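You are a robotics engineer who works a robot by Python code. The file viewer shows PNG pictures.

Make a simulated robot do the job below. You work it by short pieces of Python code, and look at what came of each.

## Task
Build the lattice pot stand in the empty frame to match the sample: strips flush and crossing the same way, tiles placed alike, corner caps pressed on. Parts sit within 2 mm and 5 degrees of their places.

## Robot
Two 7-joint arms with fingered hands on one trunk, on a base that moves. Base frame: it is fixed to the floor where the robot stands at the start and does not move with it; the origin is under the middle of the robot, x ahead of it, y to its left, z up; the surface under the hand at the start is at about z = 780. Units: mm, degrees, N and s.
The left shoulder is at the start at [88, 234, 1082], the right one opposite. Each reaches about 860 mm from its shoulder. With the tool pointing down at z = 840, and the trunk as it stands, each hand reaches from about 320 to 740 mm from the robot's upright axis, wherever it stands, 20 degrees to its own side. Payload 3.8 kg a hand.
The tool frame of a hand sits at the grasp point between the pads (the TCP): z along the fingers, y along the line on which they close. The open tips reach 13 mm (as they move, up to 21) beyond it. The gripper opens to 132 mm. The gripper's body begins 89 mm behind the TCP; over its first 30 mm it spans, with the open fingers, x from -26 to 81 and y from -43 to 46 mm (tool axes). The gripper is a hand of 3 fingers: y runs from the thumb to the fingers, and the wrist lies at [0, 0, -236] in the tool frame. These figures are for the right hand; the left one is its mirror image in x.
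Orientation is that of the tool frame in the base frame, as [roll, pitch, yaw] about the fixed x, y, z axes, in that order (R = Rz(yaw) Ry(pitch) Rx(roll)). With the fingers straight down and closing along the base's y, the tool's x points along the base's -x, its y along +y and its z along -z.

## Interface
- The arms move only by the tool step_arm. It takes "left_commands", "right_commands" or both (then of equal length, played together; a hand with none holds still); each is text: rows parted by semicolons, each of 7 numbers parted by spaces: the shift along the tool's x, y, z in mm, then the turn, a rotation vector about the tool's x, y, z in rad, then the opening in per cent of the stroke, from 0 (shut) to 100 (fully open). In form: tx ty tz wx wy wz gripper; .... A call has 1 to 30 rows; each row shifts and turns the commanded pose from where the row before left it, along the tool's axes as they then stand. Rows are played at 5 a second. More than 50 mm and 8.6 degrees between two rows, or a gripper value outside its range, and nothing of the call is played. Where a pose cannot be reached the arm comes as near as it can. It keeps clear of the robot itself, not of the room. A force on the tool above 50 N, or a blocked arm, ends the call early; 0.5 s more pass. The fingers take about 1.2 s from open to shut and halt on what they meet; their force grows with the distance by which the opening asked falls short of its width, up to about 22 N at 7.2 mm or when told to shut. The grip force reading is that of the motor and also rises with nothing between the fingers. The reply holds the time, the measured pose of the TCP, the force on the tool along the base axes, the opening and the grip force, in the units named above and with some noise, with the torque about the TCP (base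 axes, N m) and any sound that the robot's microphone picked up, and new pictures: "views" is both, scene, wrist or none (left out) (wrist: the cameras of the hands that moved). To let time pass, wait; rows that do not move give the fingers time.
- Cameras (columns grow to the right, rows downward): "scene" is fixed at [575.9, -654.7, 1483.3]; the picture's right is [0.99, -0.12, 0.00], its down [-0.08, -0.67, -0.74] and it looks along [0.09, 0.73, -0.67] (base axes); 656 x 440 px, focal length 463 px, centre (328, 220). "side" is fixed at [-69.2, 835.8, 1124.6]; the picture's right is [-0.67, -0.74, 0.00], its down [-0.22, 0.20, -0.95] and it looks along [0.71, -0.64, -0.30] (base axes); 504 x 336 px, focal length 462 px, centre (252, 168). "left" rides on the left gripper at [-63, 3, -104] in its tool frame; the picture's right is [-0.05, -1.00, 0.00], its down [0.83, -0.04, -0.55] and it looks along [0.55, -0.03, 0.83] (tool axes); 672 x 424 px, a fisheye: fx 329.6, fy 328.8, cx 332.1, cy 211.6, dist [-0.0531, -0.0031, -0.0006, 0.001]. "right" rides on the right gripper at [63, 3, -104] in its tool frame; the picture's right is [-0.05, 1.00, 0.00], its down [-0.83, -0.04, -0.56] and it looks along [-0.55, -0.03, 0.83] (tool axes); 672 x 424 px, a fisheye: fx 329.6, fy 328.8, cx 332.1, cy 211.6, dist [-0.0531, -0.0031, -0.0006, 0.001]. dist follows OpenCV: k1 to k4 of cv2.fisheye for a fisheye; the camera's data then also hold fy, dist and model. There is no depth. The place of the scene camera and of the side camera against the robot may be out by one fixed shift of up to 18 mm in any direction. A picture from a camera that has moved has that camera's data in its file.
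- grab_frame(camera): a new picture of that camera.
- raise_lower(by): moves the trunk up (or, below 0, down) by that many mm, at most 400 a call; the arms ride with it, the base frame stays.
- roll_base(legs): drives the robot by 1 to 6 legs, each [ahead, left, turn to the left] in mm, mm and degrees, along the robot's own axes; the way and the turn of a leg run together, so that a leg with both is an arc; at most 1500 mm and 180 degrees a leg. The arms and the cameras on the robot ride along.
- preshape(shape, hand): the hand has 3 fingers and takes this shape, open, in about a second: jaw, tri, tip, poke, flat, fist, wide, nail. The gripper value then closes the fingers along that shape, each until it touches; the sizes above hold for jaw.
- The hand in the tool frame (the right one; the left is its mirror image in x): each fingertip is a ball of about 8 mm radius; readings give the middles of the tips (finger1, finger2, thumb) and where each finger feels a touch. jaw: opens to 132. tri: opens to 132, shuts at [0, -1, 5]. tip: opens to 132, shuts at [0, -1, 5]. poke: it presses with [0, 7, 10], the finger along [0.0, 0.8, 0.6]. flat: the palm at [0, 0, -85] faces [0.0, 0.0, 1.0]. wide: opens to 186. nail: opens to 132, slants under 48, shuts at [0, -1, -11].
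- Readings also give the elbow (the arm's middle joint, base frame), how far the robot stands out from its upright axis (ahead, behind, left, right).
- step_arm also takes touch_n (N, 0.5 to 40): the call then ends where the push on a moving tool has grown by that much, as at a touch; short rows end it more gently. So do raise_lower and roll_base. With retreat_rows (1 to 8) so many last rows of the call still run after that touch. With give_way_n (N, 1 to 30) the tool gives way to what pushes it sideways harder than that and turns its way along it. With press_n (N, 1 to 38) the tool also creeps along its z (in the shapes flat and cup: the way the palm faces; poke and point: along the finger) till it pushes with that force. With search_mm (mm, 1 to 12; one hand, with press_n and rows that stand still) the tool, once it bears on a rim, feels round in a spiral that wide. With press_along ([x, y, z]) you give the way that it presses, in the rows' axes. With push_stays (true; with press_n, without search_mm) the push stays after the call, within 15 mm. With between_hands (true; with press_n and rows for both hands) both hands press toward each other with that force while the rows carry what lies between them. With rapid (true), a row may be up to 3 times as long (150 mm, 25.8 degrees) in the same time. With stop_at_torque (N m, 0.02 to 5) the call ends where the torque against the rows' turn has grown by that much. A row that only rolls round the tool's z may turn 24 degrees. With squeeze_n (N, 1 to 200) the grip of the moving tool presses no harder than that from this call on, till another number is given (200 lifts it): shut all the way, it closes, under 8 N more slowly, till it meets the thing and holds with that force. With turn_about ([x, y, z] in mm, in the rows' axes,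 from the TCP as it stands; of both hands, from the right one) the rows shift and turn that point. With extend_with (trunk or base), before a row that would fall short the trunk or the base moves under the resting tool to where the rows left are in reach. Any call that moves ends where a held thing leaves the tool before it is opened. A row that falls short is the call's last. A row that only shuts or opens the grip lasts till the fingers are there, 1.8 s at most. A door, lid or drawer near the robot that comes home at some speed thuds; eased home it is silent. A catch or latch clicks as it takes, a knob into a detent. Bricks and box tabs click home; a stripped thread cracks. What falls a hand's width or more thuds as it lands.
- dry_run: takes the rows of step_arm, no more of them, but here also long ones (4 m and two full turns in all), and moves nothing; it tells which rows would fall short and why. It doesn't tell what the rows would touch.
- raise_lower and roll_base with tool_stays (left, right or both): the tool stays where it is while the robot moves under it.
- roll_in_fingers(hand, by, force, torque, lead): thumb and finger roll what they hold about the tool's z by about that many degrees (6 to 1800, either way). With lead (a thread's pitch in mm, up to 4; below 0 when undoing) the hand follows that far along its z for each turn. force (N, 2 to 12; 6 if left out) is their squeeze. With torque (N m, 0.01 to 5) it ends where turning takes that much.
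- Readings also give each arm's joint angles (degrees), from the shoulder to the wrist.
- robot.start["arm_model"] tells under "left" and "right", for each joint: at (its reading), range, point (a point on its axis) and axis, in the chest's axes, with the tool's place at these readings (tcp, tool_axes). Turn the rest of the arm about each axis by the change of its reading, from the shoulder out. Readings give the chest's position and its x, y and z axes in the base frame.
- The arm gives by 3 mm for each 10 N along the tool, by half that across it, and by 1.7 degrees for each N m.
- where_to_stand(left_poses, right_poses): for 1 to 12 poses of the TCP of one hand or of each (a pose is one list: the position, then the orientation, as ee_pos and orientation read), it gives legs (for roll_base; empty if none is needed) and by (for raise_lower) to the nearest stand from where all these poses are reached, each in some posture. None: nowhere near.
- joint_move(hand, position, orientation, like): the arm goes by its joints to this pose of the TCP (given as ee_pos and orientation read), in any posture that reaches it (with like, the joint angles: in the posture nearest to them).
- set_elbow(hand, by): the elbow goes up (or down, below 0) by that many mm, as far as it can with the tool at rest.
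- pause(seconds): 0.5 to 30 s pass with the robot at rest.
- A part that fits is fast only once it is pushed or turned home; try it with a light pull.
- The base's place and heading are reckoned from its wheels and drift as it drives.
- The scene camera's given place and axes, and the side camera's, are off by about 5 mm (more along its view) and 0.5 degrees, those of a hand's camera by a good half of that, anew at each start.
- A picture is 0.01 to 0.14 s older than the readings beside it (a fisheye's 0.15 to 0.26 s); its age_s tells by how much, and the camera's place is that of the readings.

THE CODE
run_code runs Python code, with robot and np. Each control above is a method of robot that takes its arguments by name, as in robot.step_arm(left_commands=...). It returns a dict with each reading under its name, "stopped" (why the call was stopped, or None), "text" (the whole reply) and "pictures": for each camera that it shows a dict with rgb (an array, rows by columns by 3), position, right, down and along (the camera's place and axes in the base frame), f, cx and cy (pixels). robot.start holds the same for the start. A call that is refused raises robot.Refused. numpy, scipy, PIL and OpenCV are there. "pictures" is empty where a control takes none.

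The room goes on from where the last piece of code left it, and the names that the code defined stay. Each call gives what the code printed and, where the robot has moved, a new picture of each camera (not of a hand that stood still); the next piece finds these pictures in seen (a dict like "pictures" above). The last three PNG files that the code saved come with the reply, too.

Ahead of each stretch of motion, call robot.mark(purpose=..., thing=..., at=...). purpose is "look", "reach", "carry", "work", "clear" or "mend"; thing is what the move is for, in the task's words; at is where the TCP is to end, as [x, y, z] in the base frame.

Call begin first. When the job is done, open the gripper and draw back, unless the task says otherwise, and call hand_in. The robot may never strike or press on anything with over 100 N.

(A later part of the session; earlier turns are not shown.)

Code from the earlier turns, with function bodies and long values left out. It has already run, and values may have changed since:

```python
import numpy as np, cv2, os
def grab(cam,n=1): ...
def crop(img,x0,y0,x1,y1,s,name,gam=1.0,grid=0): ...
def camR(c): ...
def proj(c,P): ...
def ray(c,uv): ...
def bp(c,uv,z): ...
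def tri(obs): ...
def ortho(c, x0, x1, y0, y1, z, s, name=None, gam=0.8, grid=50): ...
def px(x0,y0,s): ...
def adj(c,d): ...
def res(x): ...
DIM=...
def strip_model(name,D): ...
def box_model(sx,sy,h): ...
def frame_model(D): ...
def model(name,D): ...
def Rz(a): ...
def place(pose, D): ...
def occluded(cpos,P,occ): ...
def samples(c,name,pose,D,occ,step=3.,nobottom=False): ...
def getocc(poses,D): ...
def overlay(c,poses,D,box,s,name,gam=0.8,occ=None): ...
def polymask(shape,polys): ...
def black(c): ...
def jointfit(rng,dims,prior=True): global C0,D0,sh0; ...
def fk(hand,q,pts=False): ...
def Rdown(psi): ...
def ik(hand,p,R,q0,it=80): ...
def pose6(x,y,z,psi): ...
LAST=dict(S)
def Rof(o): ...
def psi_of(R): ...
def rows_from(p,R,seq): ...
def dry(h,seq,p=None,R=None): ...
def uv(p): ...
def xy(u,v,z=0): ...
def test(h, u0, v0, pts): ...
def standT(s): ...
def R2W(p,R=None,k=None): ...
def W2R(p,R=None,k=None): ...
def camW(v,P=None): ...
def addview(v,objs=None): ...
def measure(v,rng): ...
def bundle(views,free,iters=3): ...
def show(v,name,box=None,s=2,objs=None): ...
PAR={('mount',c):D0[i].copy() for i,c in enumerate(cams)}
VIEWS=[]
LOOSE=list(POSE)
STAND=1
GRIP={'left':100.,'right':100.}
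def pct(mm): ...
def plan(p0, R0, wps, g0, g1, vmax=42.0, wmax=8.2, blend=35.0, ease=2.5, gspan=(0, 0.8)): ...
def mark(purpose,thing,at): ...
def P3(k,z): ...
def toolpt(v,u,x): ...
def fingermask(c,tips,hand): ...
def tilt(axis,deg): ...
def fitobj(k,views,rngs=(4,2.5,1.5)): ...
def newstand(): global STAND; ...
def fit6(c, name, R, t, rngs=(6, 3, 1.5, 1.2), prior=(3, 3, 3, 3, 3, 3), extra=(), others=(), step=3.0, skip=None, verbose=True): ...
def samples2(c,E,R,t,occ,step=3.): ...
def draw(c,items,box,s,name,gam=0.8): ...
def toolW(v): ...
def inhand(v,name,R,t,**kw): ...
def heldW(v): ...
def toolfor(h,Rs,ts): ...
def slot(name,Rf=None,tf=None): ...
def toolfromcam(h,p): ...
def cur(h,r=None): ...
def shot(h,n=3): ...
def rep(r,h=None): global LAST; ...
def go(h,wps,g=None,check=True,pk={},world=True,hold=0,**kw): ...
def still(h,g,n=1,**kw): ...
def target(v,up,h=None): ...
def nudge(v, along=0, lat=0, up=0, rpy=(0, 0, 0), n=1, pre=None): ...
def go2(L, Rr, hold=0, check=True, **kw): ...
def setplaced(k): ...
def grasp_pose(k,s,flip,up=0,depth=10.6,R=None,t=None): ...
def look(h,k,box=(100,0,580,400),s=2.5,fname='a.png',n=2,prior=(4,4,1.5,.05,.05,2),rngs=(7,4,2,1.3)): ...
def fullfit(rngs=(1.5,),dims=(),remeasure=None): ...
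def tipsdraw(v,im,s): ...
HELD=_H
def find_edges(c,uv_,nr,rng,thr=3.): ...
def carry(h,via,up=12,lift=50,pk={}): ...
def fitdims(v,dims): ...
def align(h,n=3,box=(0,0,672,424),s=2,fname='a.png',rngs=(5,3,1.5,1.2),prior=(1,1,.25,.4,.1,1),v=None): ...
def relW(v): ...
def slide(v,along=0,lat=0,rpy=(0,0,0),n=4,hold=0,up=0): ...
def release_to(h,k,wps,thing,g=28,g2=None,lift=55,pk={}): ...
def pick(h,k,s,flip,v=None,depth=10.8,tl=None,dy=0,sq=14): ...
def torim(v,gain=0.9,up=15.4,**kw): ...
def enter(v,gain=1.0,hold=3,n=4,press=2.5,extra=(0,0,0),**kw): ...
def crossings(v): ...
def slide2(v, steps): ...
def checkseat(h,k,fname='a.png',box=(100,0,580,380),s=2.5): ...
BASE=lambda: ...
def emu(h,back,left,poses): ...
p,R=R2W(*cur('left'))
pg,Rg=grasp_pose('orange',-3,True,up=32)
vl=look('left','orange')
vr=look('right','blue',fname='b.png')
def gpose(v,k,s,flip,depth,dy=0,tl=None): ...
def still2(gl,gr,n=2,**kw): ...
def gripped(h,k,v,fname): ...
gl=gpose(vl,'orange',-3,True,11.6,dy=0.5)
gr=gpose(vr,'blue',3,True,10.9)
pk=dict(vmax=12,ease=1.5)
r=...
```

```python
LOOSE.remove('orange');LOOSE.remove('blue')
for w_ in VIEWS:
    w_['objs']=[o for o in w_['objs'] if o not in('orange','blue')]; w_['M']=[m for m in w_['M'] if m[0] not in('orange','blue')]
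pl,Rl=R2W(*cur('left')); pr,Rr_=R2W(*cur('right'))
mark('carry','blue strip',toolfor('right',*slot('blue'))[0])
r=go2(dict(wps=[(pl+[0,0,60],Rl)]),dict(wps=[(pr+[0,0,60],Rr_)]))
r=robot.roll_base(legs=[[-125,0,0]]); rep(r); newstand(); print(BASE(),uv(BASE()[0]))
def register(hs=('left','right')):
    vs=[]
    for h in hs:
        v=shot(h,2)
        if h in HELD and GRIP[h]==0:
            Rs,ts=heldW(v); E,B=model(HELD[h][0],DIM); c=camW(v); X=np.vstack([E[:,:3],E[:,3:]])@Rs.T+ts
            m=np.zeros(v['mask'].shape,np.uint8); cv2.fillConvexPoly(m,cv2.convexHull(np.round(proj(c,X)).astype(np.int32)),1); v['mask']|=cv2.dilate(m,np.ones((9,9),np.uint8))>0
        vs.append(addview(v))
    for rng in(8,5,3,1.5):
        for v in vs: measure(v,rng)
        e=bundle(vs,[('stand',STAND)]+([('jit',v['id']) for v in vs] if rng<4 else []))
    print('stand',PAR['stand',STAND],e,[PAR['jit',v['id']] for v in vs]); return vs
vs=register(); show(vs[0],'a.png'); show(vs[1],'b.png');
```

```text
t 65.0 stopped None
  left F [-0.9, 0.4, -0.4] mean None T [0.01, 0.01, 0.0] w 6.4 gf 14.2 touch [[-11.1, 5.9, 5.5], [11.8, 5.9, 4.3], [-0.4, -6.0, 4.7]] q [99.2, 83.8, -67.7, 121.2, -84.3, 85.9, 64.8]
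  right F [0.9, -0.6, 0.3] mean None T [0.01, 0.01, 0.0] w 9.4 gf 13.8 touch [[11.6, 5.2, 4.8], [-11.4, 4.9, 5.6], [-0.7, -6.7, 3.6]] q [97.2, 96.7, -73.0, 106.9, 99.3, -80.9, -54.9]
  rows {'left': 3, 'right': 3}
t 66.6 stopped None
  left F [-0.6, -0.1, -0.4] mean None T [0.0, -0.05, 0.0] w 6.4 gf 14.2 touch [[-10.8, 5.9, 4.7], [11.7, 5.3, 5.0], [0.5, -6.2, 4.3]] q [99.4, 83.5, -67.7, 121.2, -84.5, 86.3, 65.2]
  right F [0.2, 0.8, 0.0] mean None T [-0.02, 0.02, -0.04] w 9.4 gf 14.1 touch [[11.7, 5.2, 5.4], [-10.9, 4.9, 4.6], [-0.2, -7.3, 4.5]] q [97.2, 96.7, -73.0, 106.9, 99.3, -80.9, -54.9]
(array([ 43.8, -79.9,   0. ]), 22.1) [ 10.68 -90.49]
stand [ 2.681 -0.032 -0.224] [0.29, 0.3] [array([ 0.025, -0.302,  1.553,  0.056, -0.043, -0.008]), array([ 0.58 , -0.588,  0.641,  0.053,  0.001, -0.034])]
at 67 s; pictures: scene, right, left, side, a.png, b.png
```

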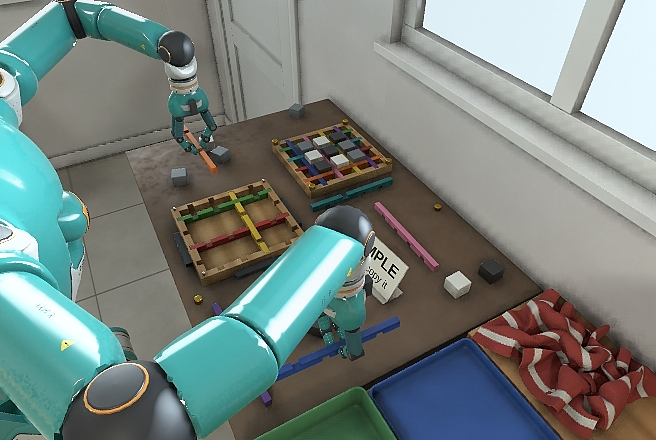

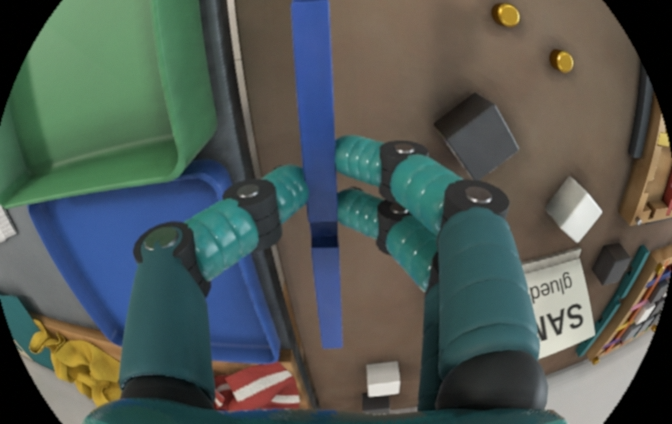

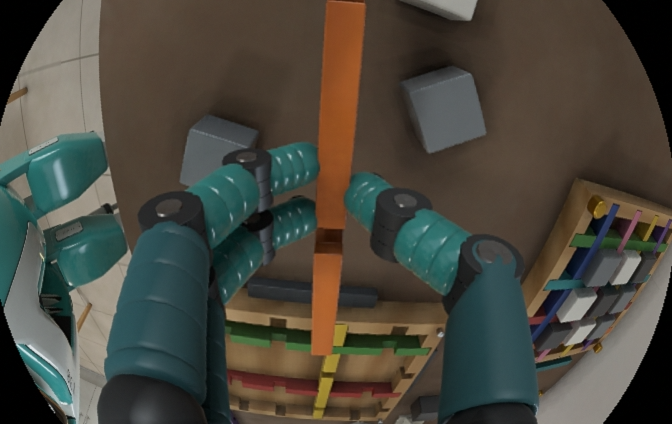

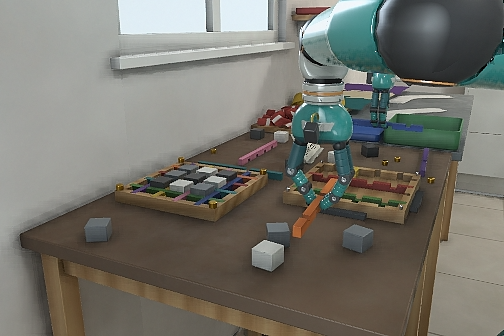

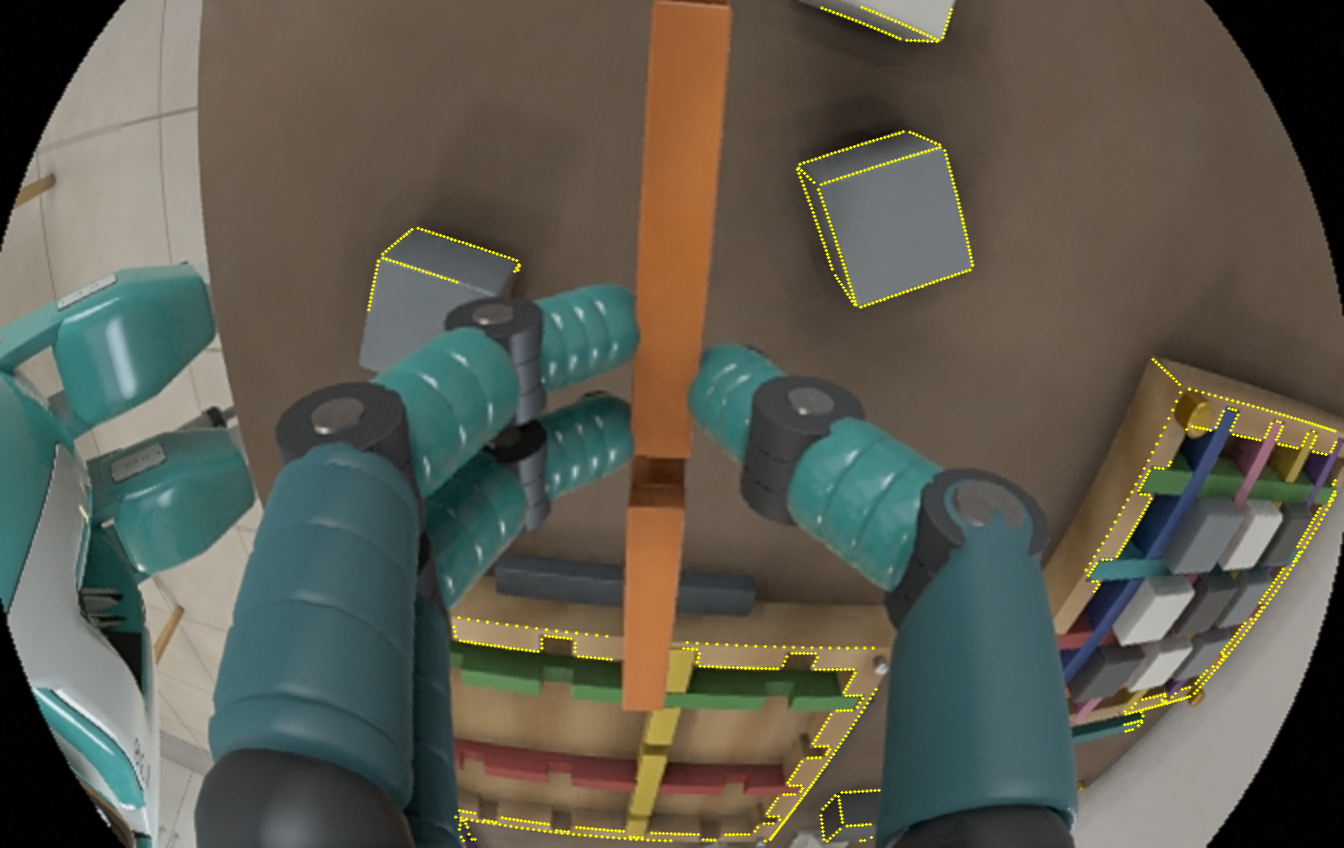

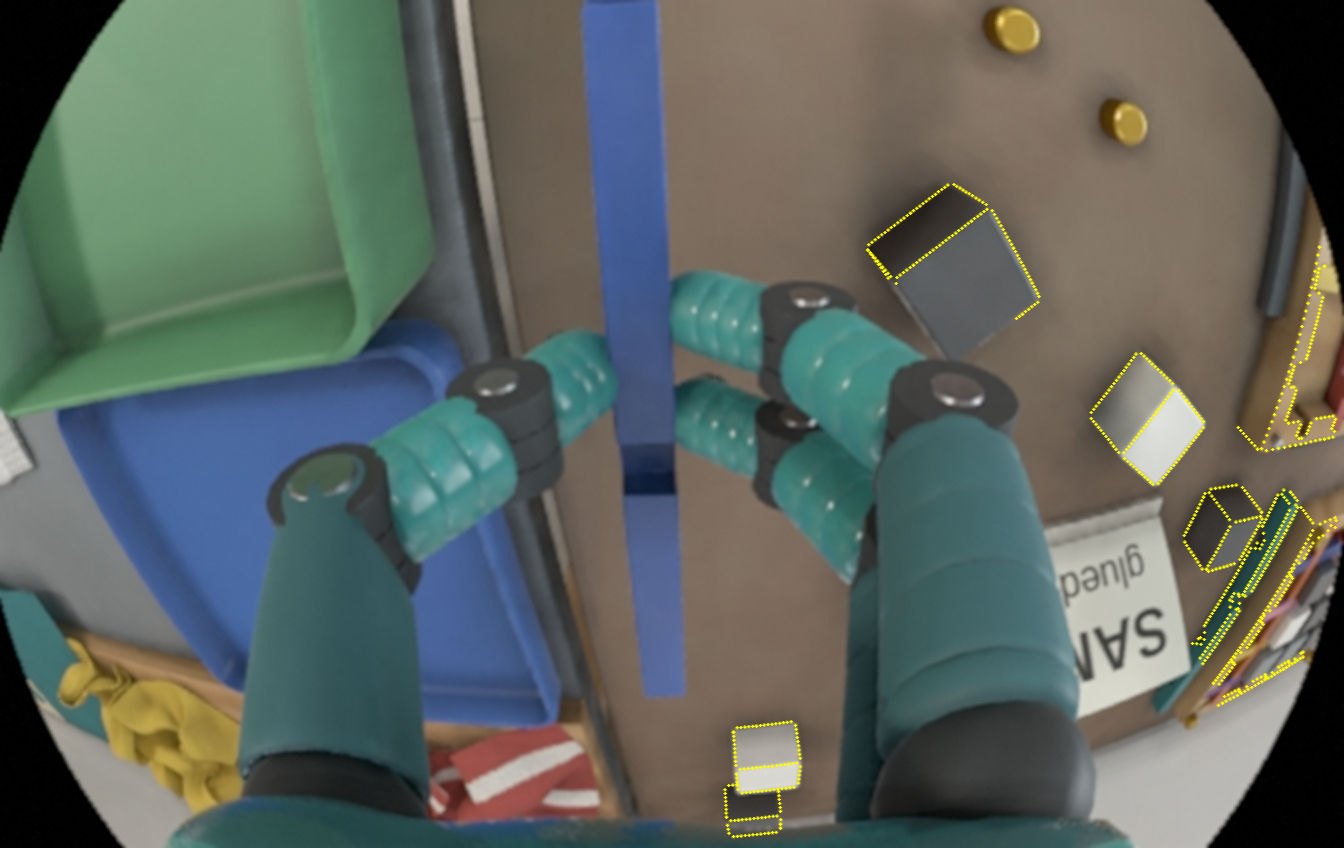

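```python
def carry2(h,via=(),up=5,pk={},over=32):
    k=HELD[h][0]; Rg,tg=slot(k); ph,Rh=toolfor(h,Rg,tg+[0,0,DIM['H']+up])
    mark('carry',k+' strip',ph-[0,0,DIM['H']+up])
    return go(h,list(via)+[(ph+[0,0,over],Rh),(ph,Rh)],hold=2,pk=pk)
r=carry2('right')
if r: v=align('right'); crossings(v)
```

```text
t 69.8 stopped None
  right F [-0.5, 0.3, 0.6] mean [-0.12, 0.15, -0.2] T [-0.02, 0.01, -0.01] w 9.3 gf 14.2 touch [[10.9, 4.9, 5.1], [-10.6, 5.3, 5.6], [-0.6, -6.6, 4.1]] q [111.1, 39.2, -76.0, 117.9, 88.3, -87.9, -77.6]
  rows 16 uvz [386.  -80.9 823.6] psi 292.4 err [1.5  1.86 0.38] [ 0.03 -0.22  0.03]
fit blue 142 res 0.24 d [ 0.15   0.133  0.116  0.017 -0.015 -0.122] sd [0.124 0.108 0.178 0.384 0.093 0.066]
in hand t [ 3.373 -0.363 14.736] x axis [-1.    -0.008 -0.   ] z axis [ 0.     0.003 -1.   ] world rpy [ -0.197   0.04  111.978]
fit frame 376 res 0.17 d [ 2.907 -1.081  0.4    0.036 -0.104 -0.13 ] sd [0.06  0.139 0.129 0.075 0.078 0.05 ]
STRIP vs SLOT along,lat,up [ 2.222  0.842 20.329] roll,pitch,yaw [-0.094  0.076  0.043] ends lat [0.764 0.919]
red at s=-24 its offset [-0.32 -0.08 -0.13] held minus it [2.54 0.91]
green at s=72 its offset [-0.27  0.34 -0.04] held minus it [2.49 0.56]
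at 70 s; pictures: scene, right, side, a.png
```

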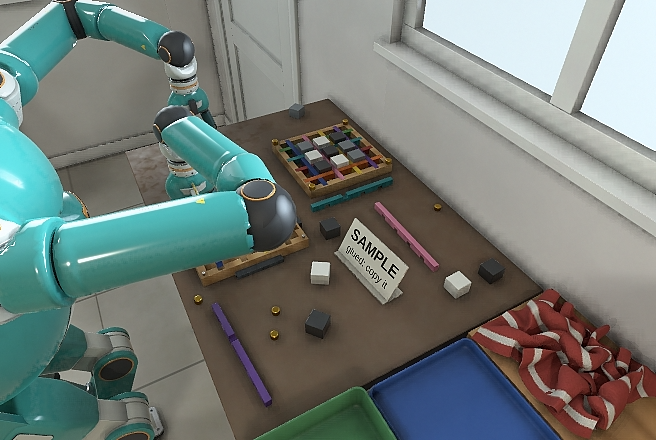

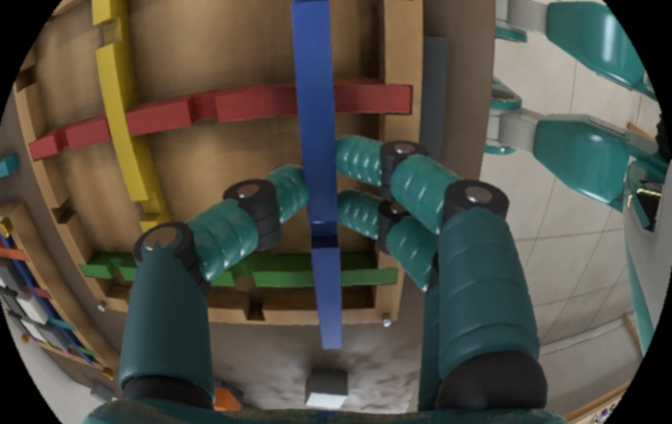

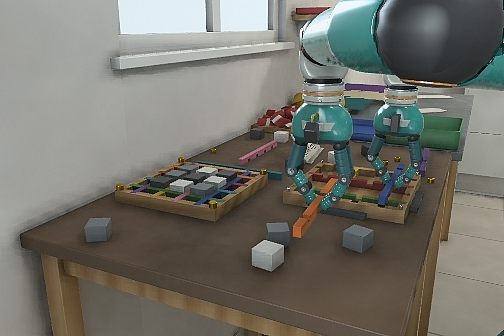

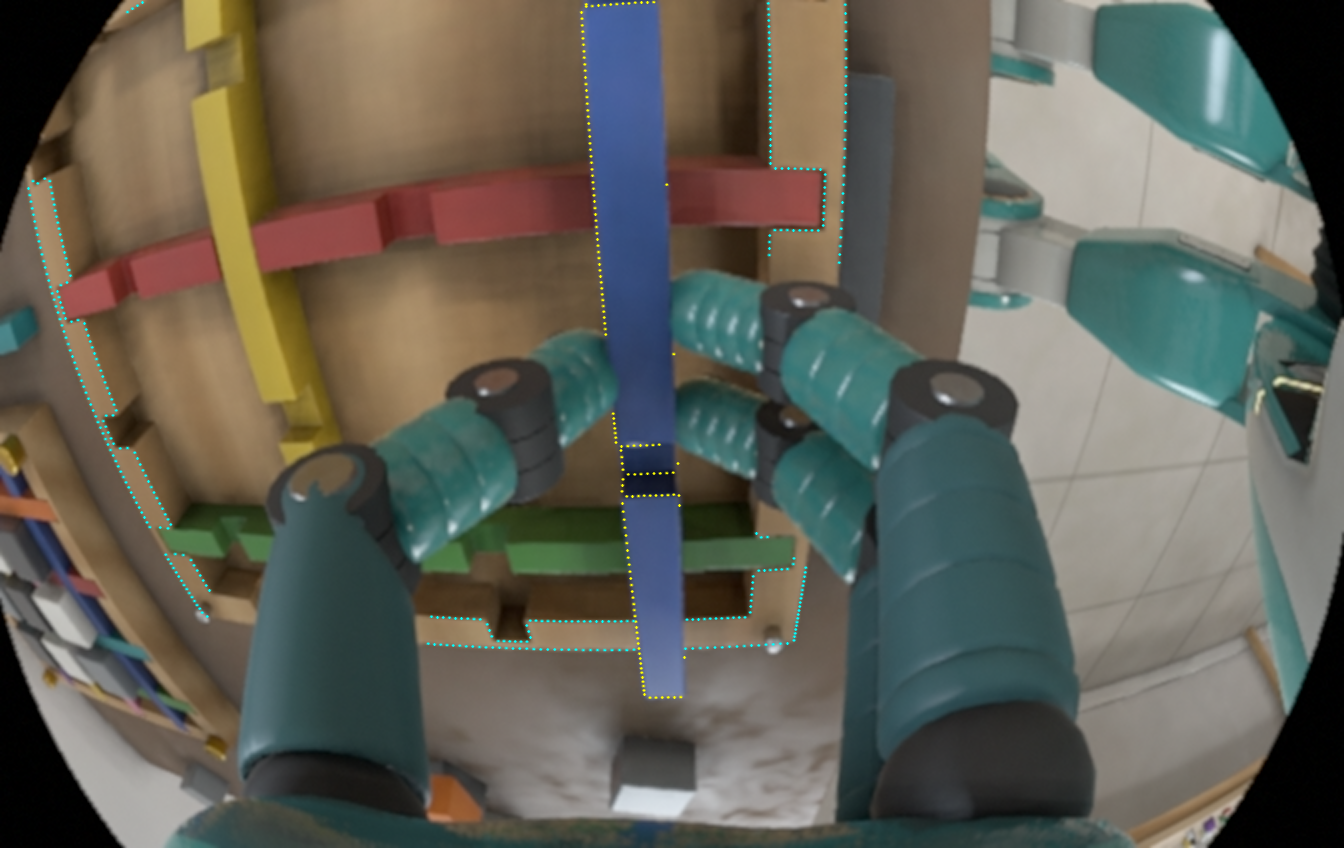

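```python
v=torim(v,gain=1.0,fname=None)
if abs(v['d'][0])<1.5 and abs(v['d'][1])<1.5:
    v=enter(v,extra=(-0.1,0.1,0),fname=None); X=crossings(v)
```

```text
t 71.0 stopped None
  right F [-0.9, -0.6, -0.5] mean [0.03, -0.08, -0.25] T [0.0, 0.0, -0.02] w 9.3 gf 14.2 touch [[11.7, 4.5, 5.0], [-10.9, 4.9, 4.8], [-0.3, -7.1, 3.9]] q [110.4, 39.4, -76.4, 118.0, 87.6, -87.5, -77.8]
fit blue 141 res 0.20 d [ 0.034 -0.019  0.046 -0.025 -0.005 -0.006] sd [0.122 0.105 0.177 0.377 0.093 0.066]
in hand t [ 3.339 -0.382 14.691] x axis [-1.    -0.008 -0.   ] z axis [ 0.     0.004 -1.   ] world rpy [ -0.098   0.03  111.985]
fit frame 401 res 0.17 d [ 1.816 -1.682  0.533  0.001  0.012 -0.054] sd [0.058 0.114 0.112 0.073 0.068 0.046]
STRIP vs SLOT along,lat,up [ 0.126  0.022 15.595] roll,pitch,yaw [-0.111  0.031 -0.027] ends lat [ 0.071 -0.026]
t 72.7 stopped None
  right F [-0.5, -0.4, -0.9] mean [-0.01, -0.11, 0.0] T [0.02, -0.01, 0.02] w 9.3 gf 13.9 touch [[11.8, 4.9, 4.7], [-10.1, 5.2, 4.7], [0.3, -6.6, 3.9]] q [109.9, 39.3, -76.9, 117.9, 86.8, -87.2, -77.8]
fit blue 193 res 0.24 d [-0.016 -0.026  0.129 -0.282 -0.008  0.015] sd [0.131 0.222 0.263 0.857 0.25  0.055]
in hand t [ 3.355 -0.408 14.561] x axis [-1.    -0.008 -0.   ] z axis [ 0.     0.009 -1.   ] world rpy [ -0.302   0.054 111.947]
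fit frame 362 res 0.15 d [ 1.227 -3.168 -0.605  0.025  0.065 -0.107] sd [0.058 0.125 0.11  0.074 0.068 0.048]
STRIP vs SLOT along,lat,up [ 0.155  0.284 10.258] roll,pitch,yaw [-0.367  0.079 -0.011] ends lat [0.304 0.264]
red at s=-24 its offset [-0.23 -0.16 -0.14] held minus it [0.39 0.45]
green at s=72 its offset [-0.19  0.33 -0.02] held minus it [ 0.35 -0.05]
at 73 s; pictures: scene, right, side
```

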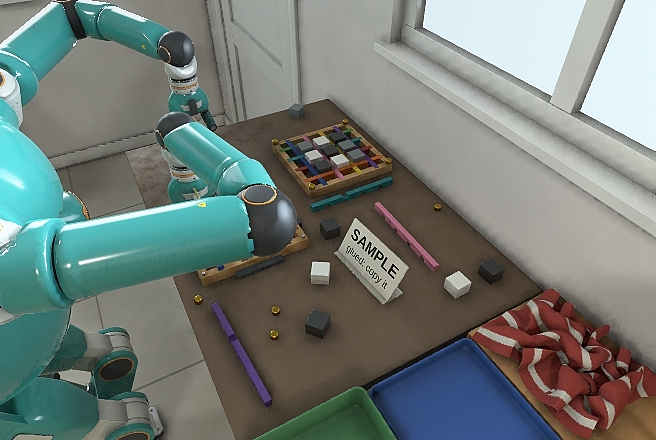

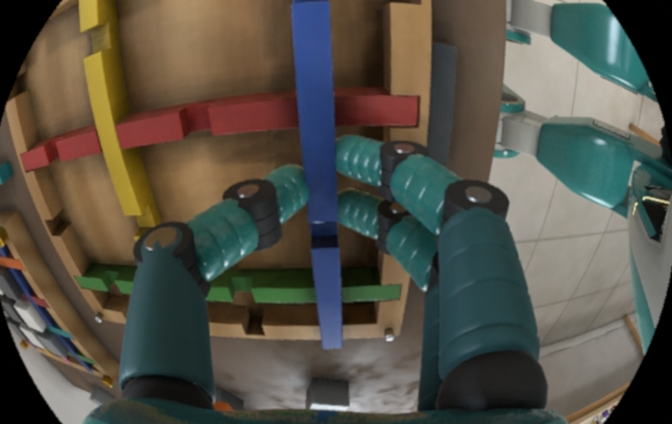

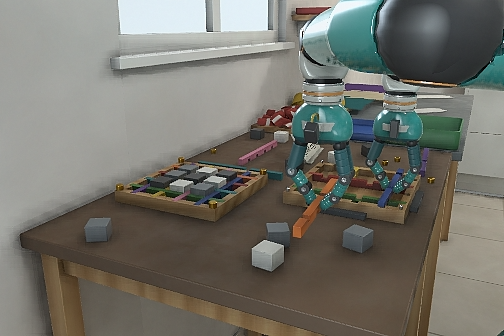

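```python
def notch(v,X,to=5.3,touch=3.5):
    h=v['cam']; a,l=-(X.max(0)+X.min(0))/2; dz=to-v['d'][2]; n=int(np.ceil(abs(dz)/1.4))
    st=[(a*min(1,(i+1)/2),l*min(1,(i+1)/2),dz*(i+1)/n,0) for i in range(n)]
    r=robot.step_arm(**slide2(v,st+st[-1:]),touch_n=touch); rep(r,h)
    v=align(h,prior=(1,1,.7,1,.6,1),fname=None); return v,crossings(v)
v,X=notch(v,X)
if v['d'][2]<6.5:
    mark('clear','blue strip',R2W(cur('right')[0])+[0,0,50])
    r=still('right',pct(16),2); checkseat('right','blue')
    s2=shot('side',3); crop(s2['f32'],280,150,430,225,8,'b.png',0.9)
```

```text
t 73.8 stopped None
  right F [-0.8, 1.4, 0.5] mean None T [-0.02, -0.03, -0.02] w 9.2 gf 13.8 touch [[12.1, 4.8, 3.3], [-11.2, 5.5, 5.3], [-0.1, -6.7, 3.4]] q [109.4, 39.3, -77.2, 118.0, 86.1, -86.9, -77.8]
fit blue 195 res 0.23 d [-0.118 -0.437 -0.091 -0.233  0.963  0.075] sd [0.134 0.219 0.272 0.845 0.244 0.058]
in hand t [ 3.477 -0.844 14.649] x axis [-1.    -0.007  0.016] z axis [-0.016  0.013 -1.   ] world rpy [ -0.609   0.976 111.985]
fit frame 364 res 0.16 d [ 2.104 -3.76  -1.063  0.046  0.007 -0.129] sd [0.057 0.123 0.109 0.074 0.066 0.046]
STRIP vs SLOT along,lat,up [-0.375 -0.232  5.247] roll,pitch,yaw [-0.616  1.023  0.048] ends lat [-0.319 -0.144]
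red at s=-24 its offset [-0.23 -0.16 -0.14] held minus it [-0.14 -0.09]
green at s=72 its offset [-0.2   0.25 -0.02] held minus it [-0.19 -0.43]
t 74.8 stopped None
  right F [0.4, 0.2, -0.4] mean [0.0, 1.02, -0.04] T [-0.04, 0.01, 0.0] w 14.0 gf 0.0 touch [[11.2, 26.7, 4.0], [-11.8, 26.1, 4.0], None] q [109.4, 39.4, -77.2, 118.0, 86.1, -86.9, -77.9]
fit frame 373 res 0.15 d [ 1.564 -2.68  -0.579  0.027  0.036  0.063] sd [0.056 0.122 0.108 0.074 0.064 0.046]
fit blue 141 res 0.17 d [-0.101 -0.196 -0.438  0.019 -0.727  0.204] sd [0.138 0.098 0.324 0.296 0.279 0.079]
at 75 s; pictures: scene, right, side, a.png, b.png
```

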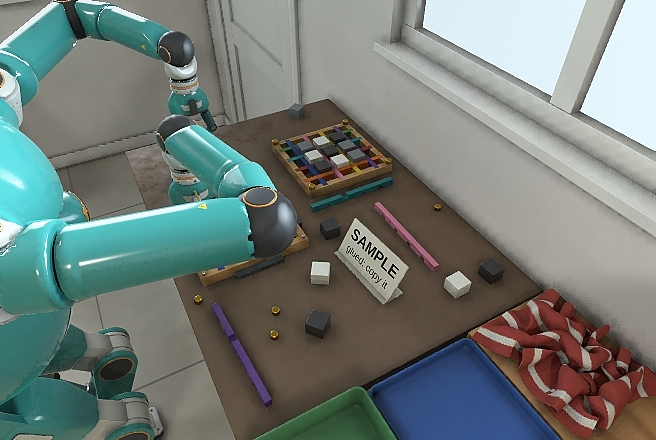

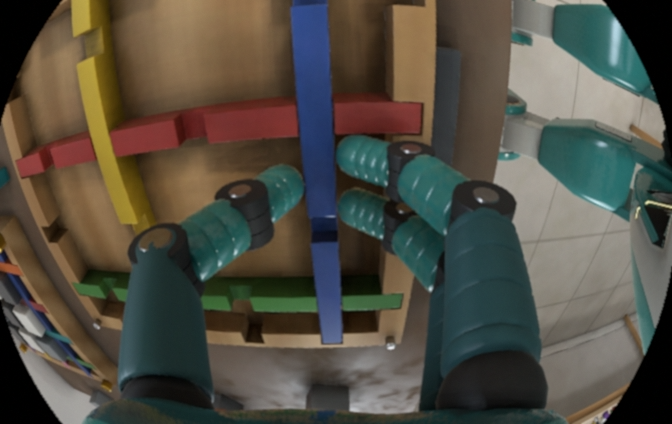

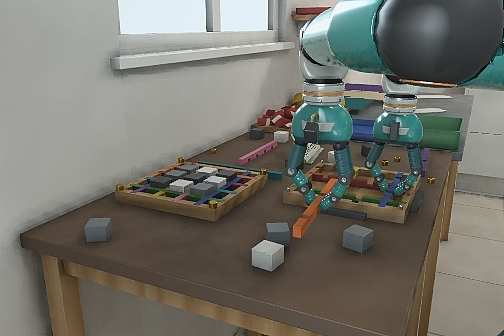

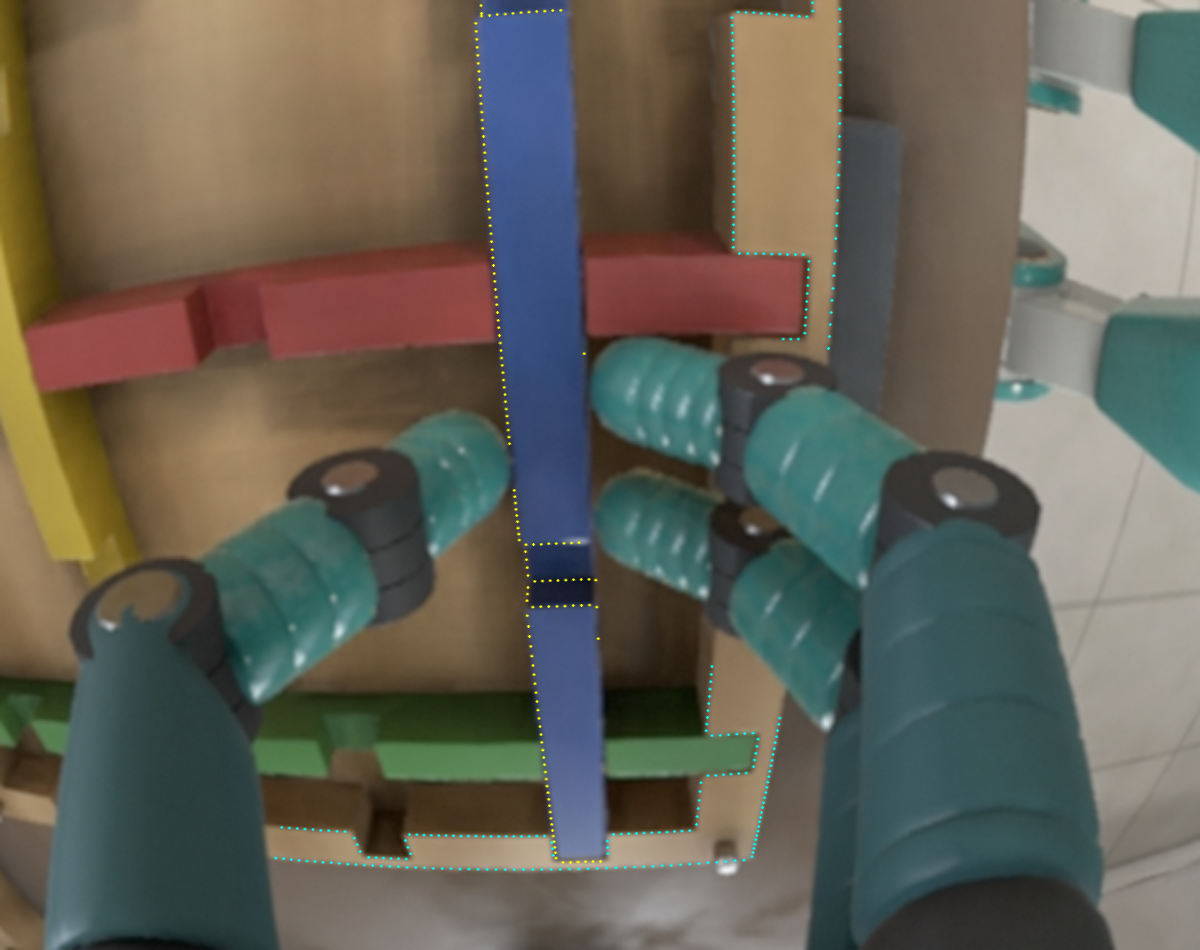

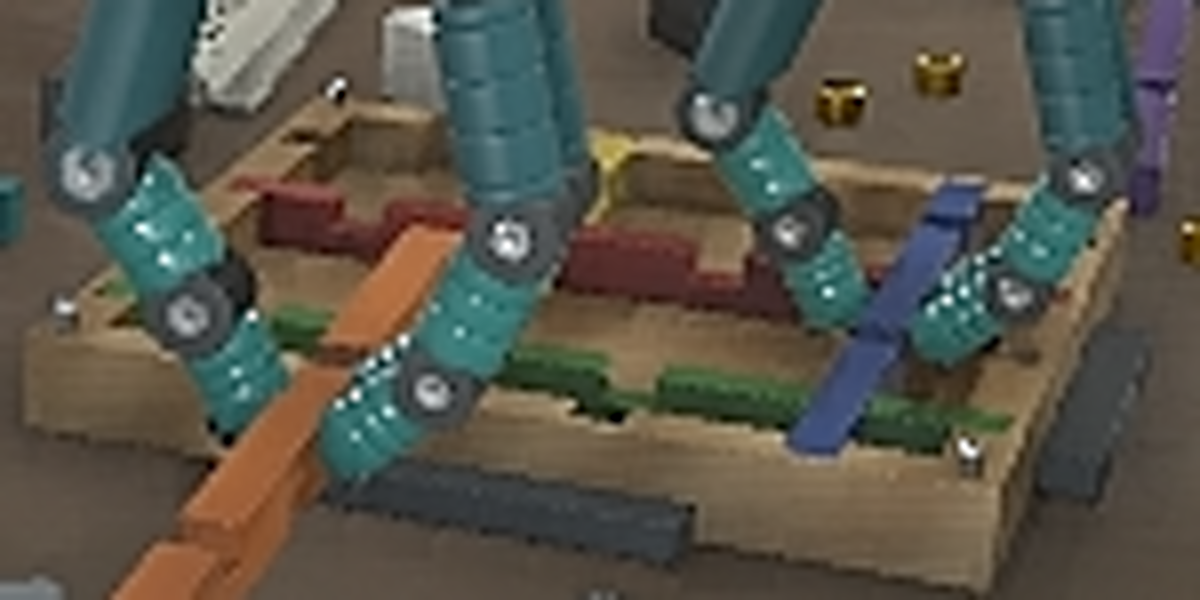

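```python
setplaced('blue'); del HELD['right']
pr,Rr_=R2W(*cur('right')); pg,Rg=grasp_pose('purple',3,True,up=32)
Rs_,ts_=slot('orange'); ph,Rh=toolfor('left',Rs_,ts_+[0,0,DIM['H']+5])
mark('carry','orange strip',ph-[0,0,20])
r=go2(dict(wps=[(ph+[0,0,32],Rh),(ph,Rh)],delay=2),dict(wps=[(pr+[0,0,50],Rr_),(pg+[0,0,30],Rg),(pg,Rg)],g=pct(28),pk=dict(gspan=(0.25,0.7))),hold=2)
if r: v=align('left'); X=crossings(v); vr=look('right','purple',fname='b.png')
```

```text
t 78.8 stopped None
  left F [0.6, -0.4, -0.6] mean [-0.25, -0.34, -0.25] T [0.02, 0.01, -0.01] w 6.1 gf 13.8 touch [[-10.7, 5.5, 4.6], [11.9, 6.0, 5.1], [-0.4, -5.5, 3.8]] q [111.9, 27.7, -73.8, 94.3, -93.1, 90.4, 0.9]
  right F [-0.6, -0.4, 0.3] mean [0.27, 0.25, -0.19] T [-0.03, -0.02, -0.02] w 29.5 gf 0.0 touch None q [90.7, 99.1, -68.0, 142.7, 91.8, -76.5, -116.4]
  rows {'left': 16, 'right': 10}
fit orange 227 res 0.18 d [-0.07   0.155 -0.062 -0.029 -0.001 -0.68 ] sd [0.111 0.105 0.158 0.386 0.091 0.044]
in hand t [-3.805 -0.905 16.391] x axis [-1.    -0.017 -0.002] z axis [ 0.002  0.007 -1.   ] world rpy [-0.312 -0.056 21.507]
fit frame 406 res 0.13 d [ 0.818 -1.043  0.853  0.042  0.025  0.041] sd [0.122 0.062 0.105 0.071 0.078 0.048]
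STRIP vs SLOT along,lat,up [-1.122  0.483 19.557] roll,pitch,yaw [-0.354 -0.081 -0.6  ] ends lat [ 1.572 -0.605]
yellow at s=24 its offset [-0.41 -0.14 -0.23] held minus it [-0.72  0.37]
blue at s=-72 its offset [-0.01 -0.2   0.05] held minus it [-1.11  1.43]
fit purple 130 res 0.12 d [-2.774 -2.276  0.763 -0.    -0.003  0.02 ] sd [0.612 0.124 0.976 0.05  0.05  0.074]
at 79 s; pictures: scene, right, left, side, a.png, b.png
```

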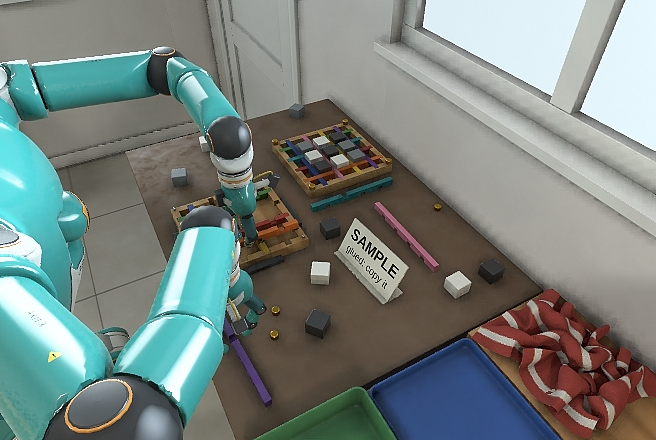

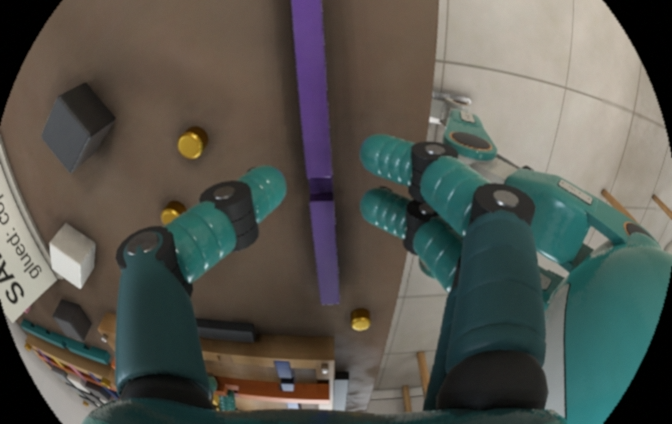

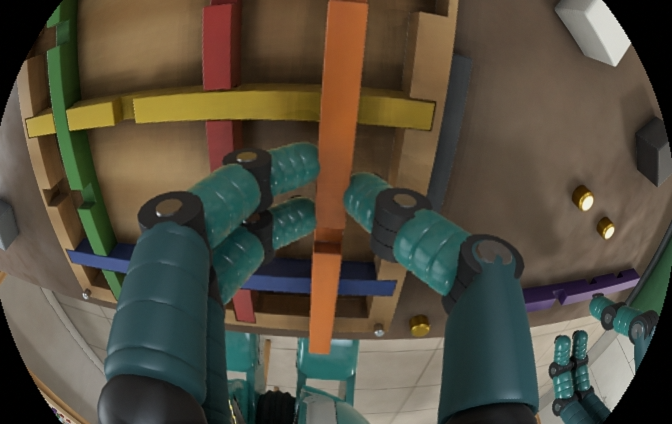

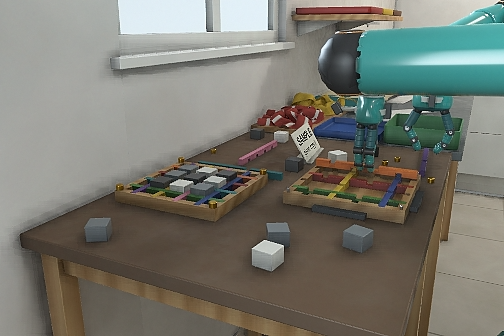

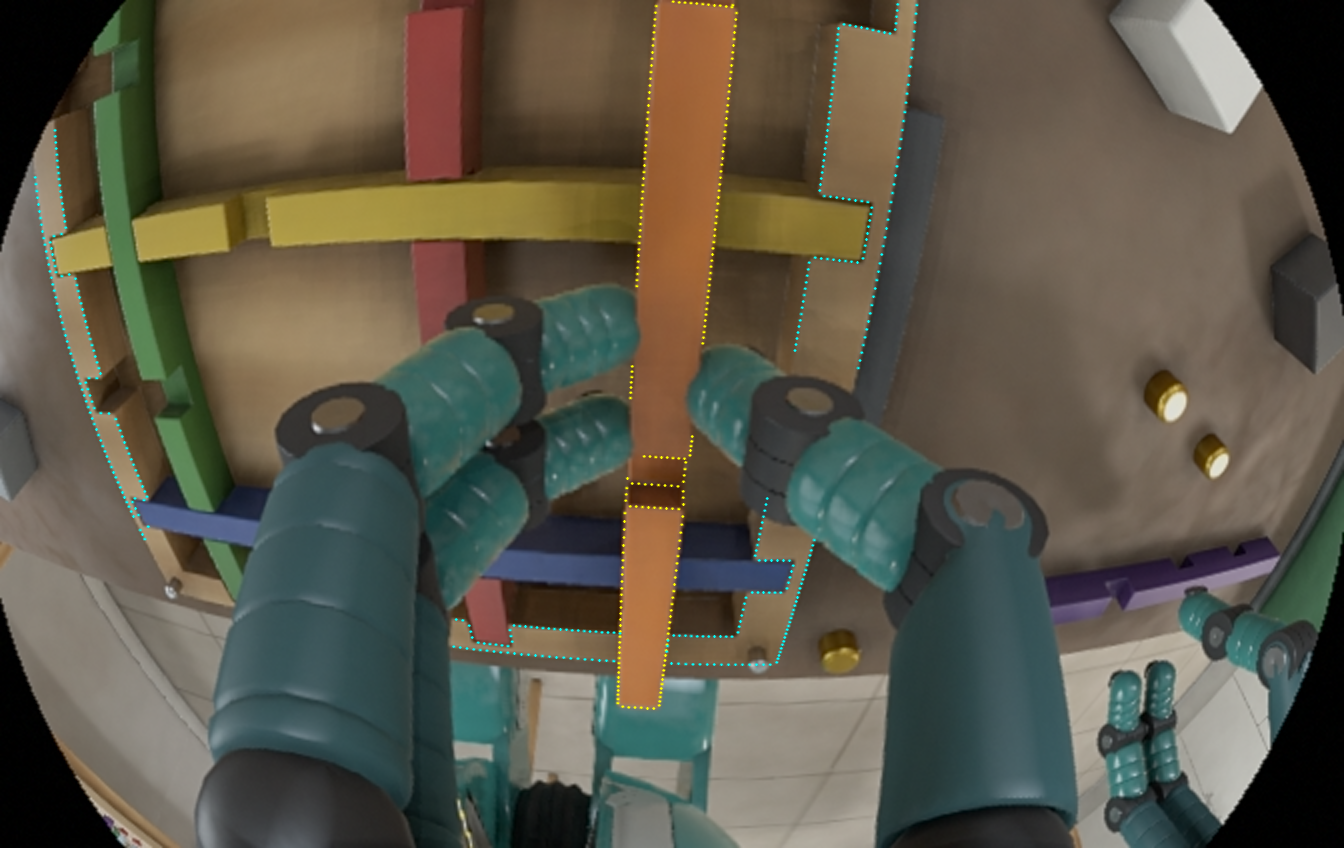

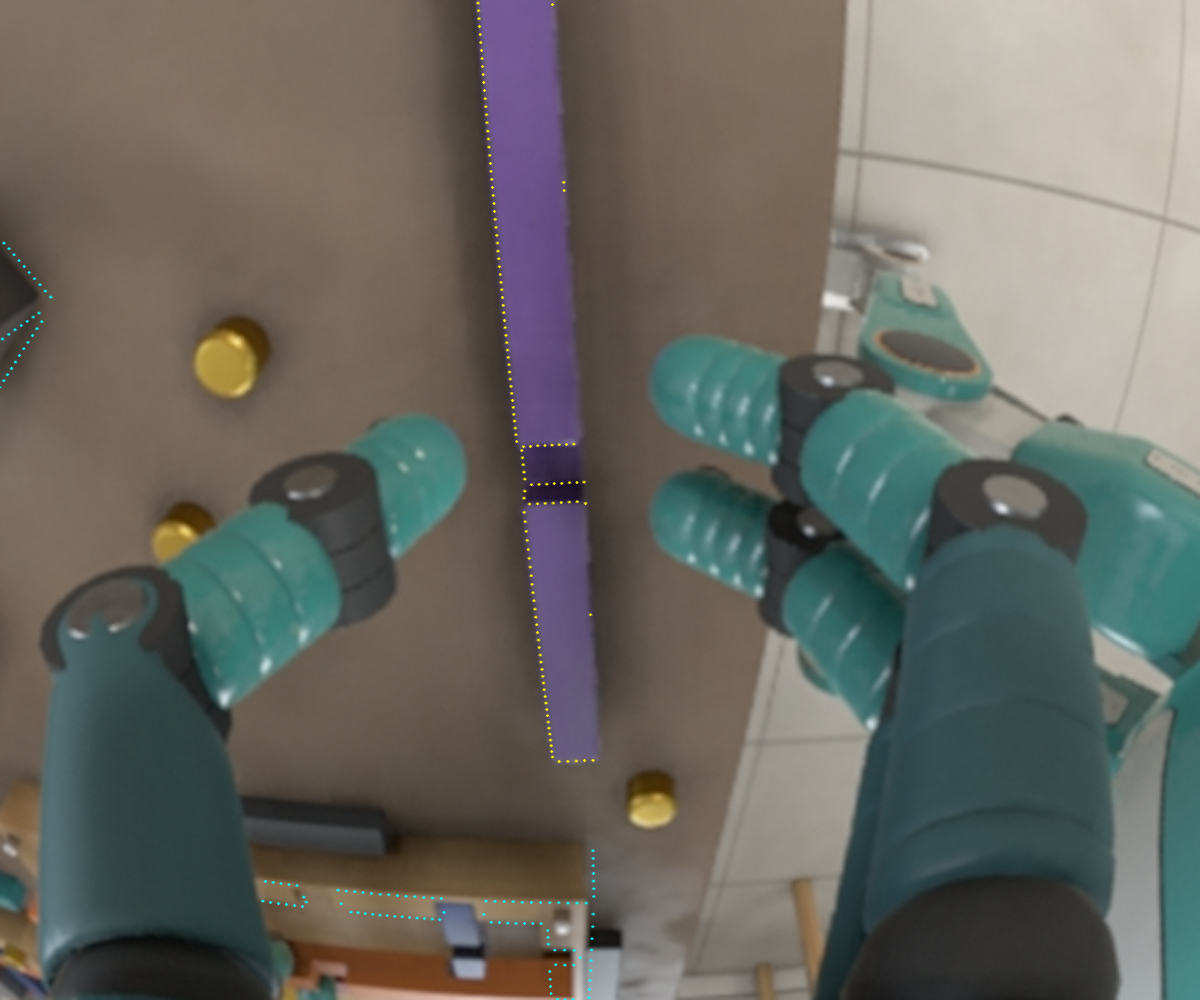

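```python
v=torim(v,gain=1.0,fname=None)
if abs(v['d'][0])<1.5 and abs(v['d'][1])<1.5:
    v=enter(v,extra=(-0.1,-0.1,0),fname=None); X=crossings(v)
```

```text
t 79.9 stopped None
  left F [-1.2, -0.5, 0.1] mean [0.3, 0.61, -0.22] T [-0.01, 0.03, 0.0] w 6.1 gf 14.6 touch [[-10.6, 5.7, 4.7], [12.3, 6.4, 5.2], [-0.2, -6.7, 3.0]] q [111.5, 27.5, -74.1, 93.9, -93.6, 90.0, 1.2]
fit orange 228 res 0.17 d [-0.021 -0.002 -0.037 -0.009  0.004 -0.019] sd [0.113 0.105 0.159 0.387 0.091 0.045]
in hand t [-3.785 -0.907 16.427] x axis [-1.    -0.017 -0.002] z axis [ 0.002  0.007 -1.   ] world rpy [-0.295 -0.196 21.958]
fit frame 403 res 0.14 d [ 1.297 -2.416  0.669  0.013  0.044 -0.032] sd [0.12  0.062 0.106 0.07  0.08  0.048]
STRIP vs SLOT along,lat,up [ 0.391  0.003 15.219] roll,pitch,yaw [-0.309 -0.239 -0.075] ends lat [ 0.14  -0.133]
t 81.7 stopped None
  left F [0.8, -0.5, -0.4] mean [0.11, -0.06, -0.36] T [-0.02, -0.02, -0.02] w 6.1 gf 14.1 touch [[-11.2, 5.8, 5.0], [12.3, 7.0, 5.1], [0.0, -5.9, 3.6]] q [110.9, 27.3, -74.6, 93.8, -94.2, 89.5, 1.2]
fit orange 228 res 0.17 d [-0.03  -0.031 -0.071 -0.095  0.005  0.008] sd [0.12  0.218 0.229 0.845 0.227 0.045]
in hand t [-3.754 -0.938 16.499] x axis [-1.    -0.017 -0.002] z axis [ 0.002  0.009 -1.   ] world rpy [-0.331 -0.137 21.975]
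fit frame 375 res 0.12 d [ 1.466 -1.33  -0.278  0.024  0.074 -0.017] sd [0.122 0.065 0.107 0.068 0.081 0.048]
STRIP vs SLOT along,lat,up [0.01  0.211 8.46 ] roll,pitch,yaw [-0.355 -0.211 -0.074] ends lat [0.345 0.078]
yellow at s=24 its offset [-0.41 -0.08 -0.28] held minus it [0.42 0.26]
blue at s=-72 its offset [-0.03 -0.05  0.06] held minus it [0.05 0.35]
at 82 s; pictures: scene, left, side
```

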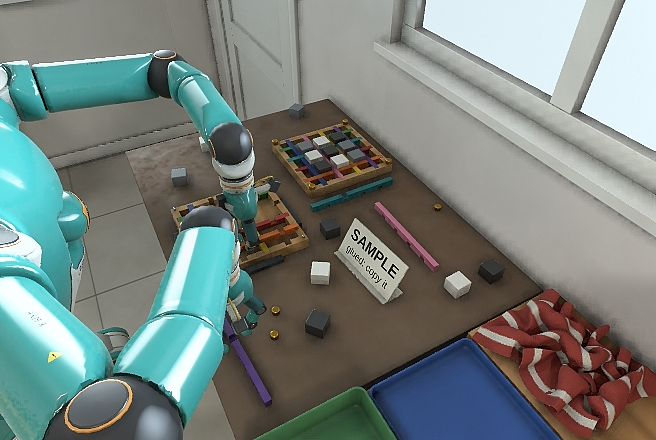

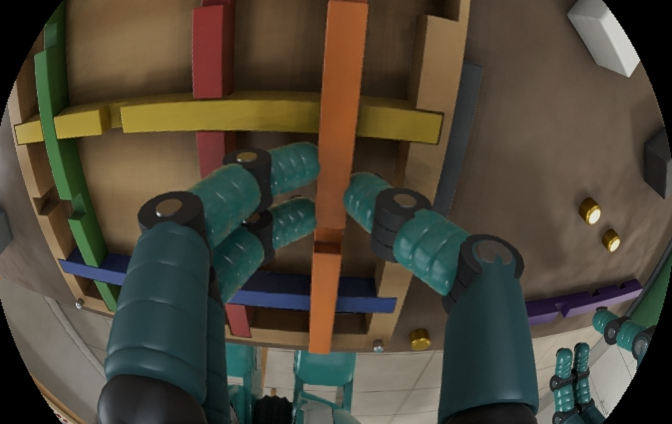

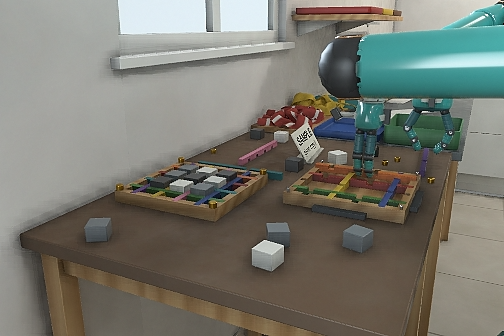

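```python
v,X=notch(v,X,to=2.5)
if v['d'][2]<6.5:
    mark('clear','orange strip',R2W(cur('left')[0])+[0,0,50])
    r=still('left',pct(17),2); checkseat('left','orange')
    s2=shot('side',3); crop(s2['f32'],280,150,430,225,8,'b.png',0.9)
```

```text
t 83.1 stopped None
  left F [0.1, 0.5, -0.1] mean None T [0.01, -0.03, 0.0] w 6.1 gf 14.0 touch [[-11.0, 6.5, 4.7], [11.8, 7.1, 4.4], [-0.4, -5.8, 3.8]] q [110.4, 27.1, -75.0, 93.7, -94.8, 89.1, 1.2]
fit orange 228 res 0.18 d [ 0.04  -0.086 -0.069 -0.443  0.03   0.033] sd [0.123 0.211 0.23  0.822 0.28  0.047]
in hand t [-3.793 -1.025 16.566] x axis [-1.    -0.016 -0.001] z axis [ 0.001  0.017 -1.   ] world rpy [-0.692 -0.231 21.949]
fit frame 401 res 0.12 d [ 1.378 -0.817  0.629  0.085 -0.01  -0.063] sd [0.11  0.064 0.103 0.063 0.077 0.047]
STRIP vs SLOT along,lat,up [-0.19  -0.199  1.727] roll,pitch,yaw [-0.778 -0.222 -0.053] ends lat [-0.104 -0.295]
yellow at s=24 its offset [-0.47 -0.12 -0.24] held minus it [ 0.28 -0.1 ]
blue at s=-72 its offset [-0.05 -0.05  0.07] held minus it [-0.14 -0.08]
t 84.6 stopped None
  left F [-1.6, 2.0, 0.4] mean [-0.18, 0.54, 0.13] T [0.02, -0.01, 0.01] w 17.7 gf 0.1 touch [None, None, [-0.1, -27.8, 3.2]] q [110.4, 27.2, -75.0, 93.7, -94.8, 89.1, 1.2]
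fit frame 413 res 0.13 d [ 1.284 -0.079  1.097  0.013  0.06  -0.085] sd [0.109 0.064 0.103 0.064 0.078 0.047]
fit orange 244 res 0.19 d [-0.294 -0.297 -0.44   0.034  0.067 -0.065] sd [0.121 0.085 0.255 0.295 0.242 0.048]
at 85 s; pictures: scene, left, side, a.png, b.png
```

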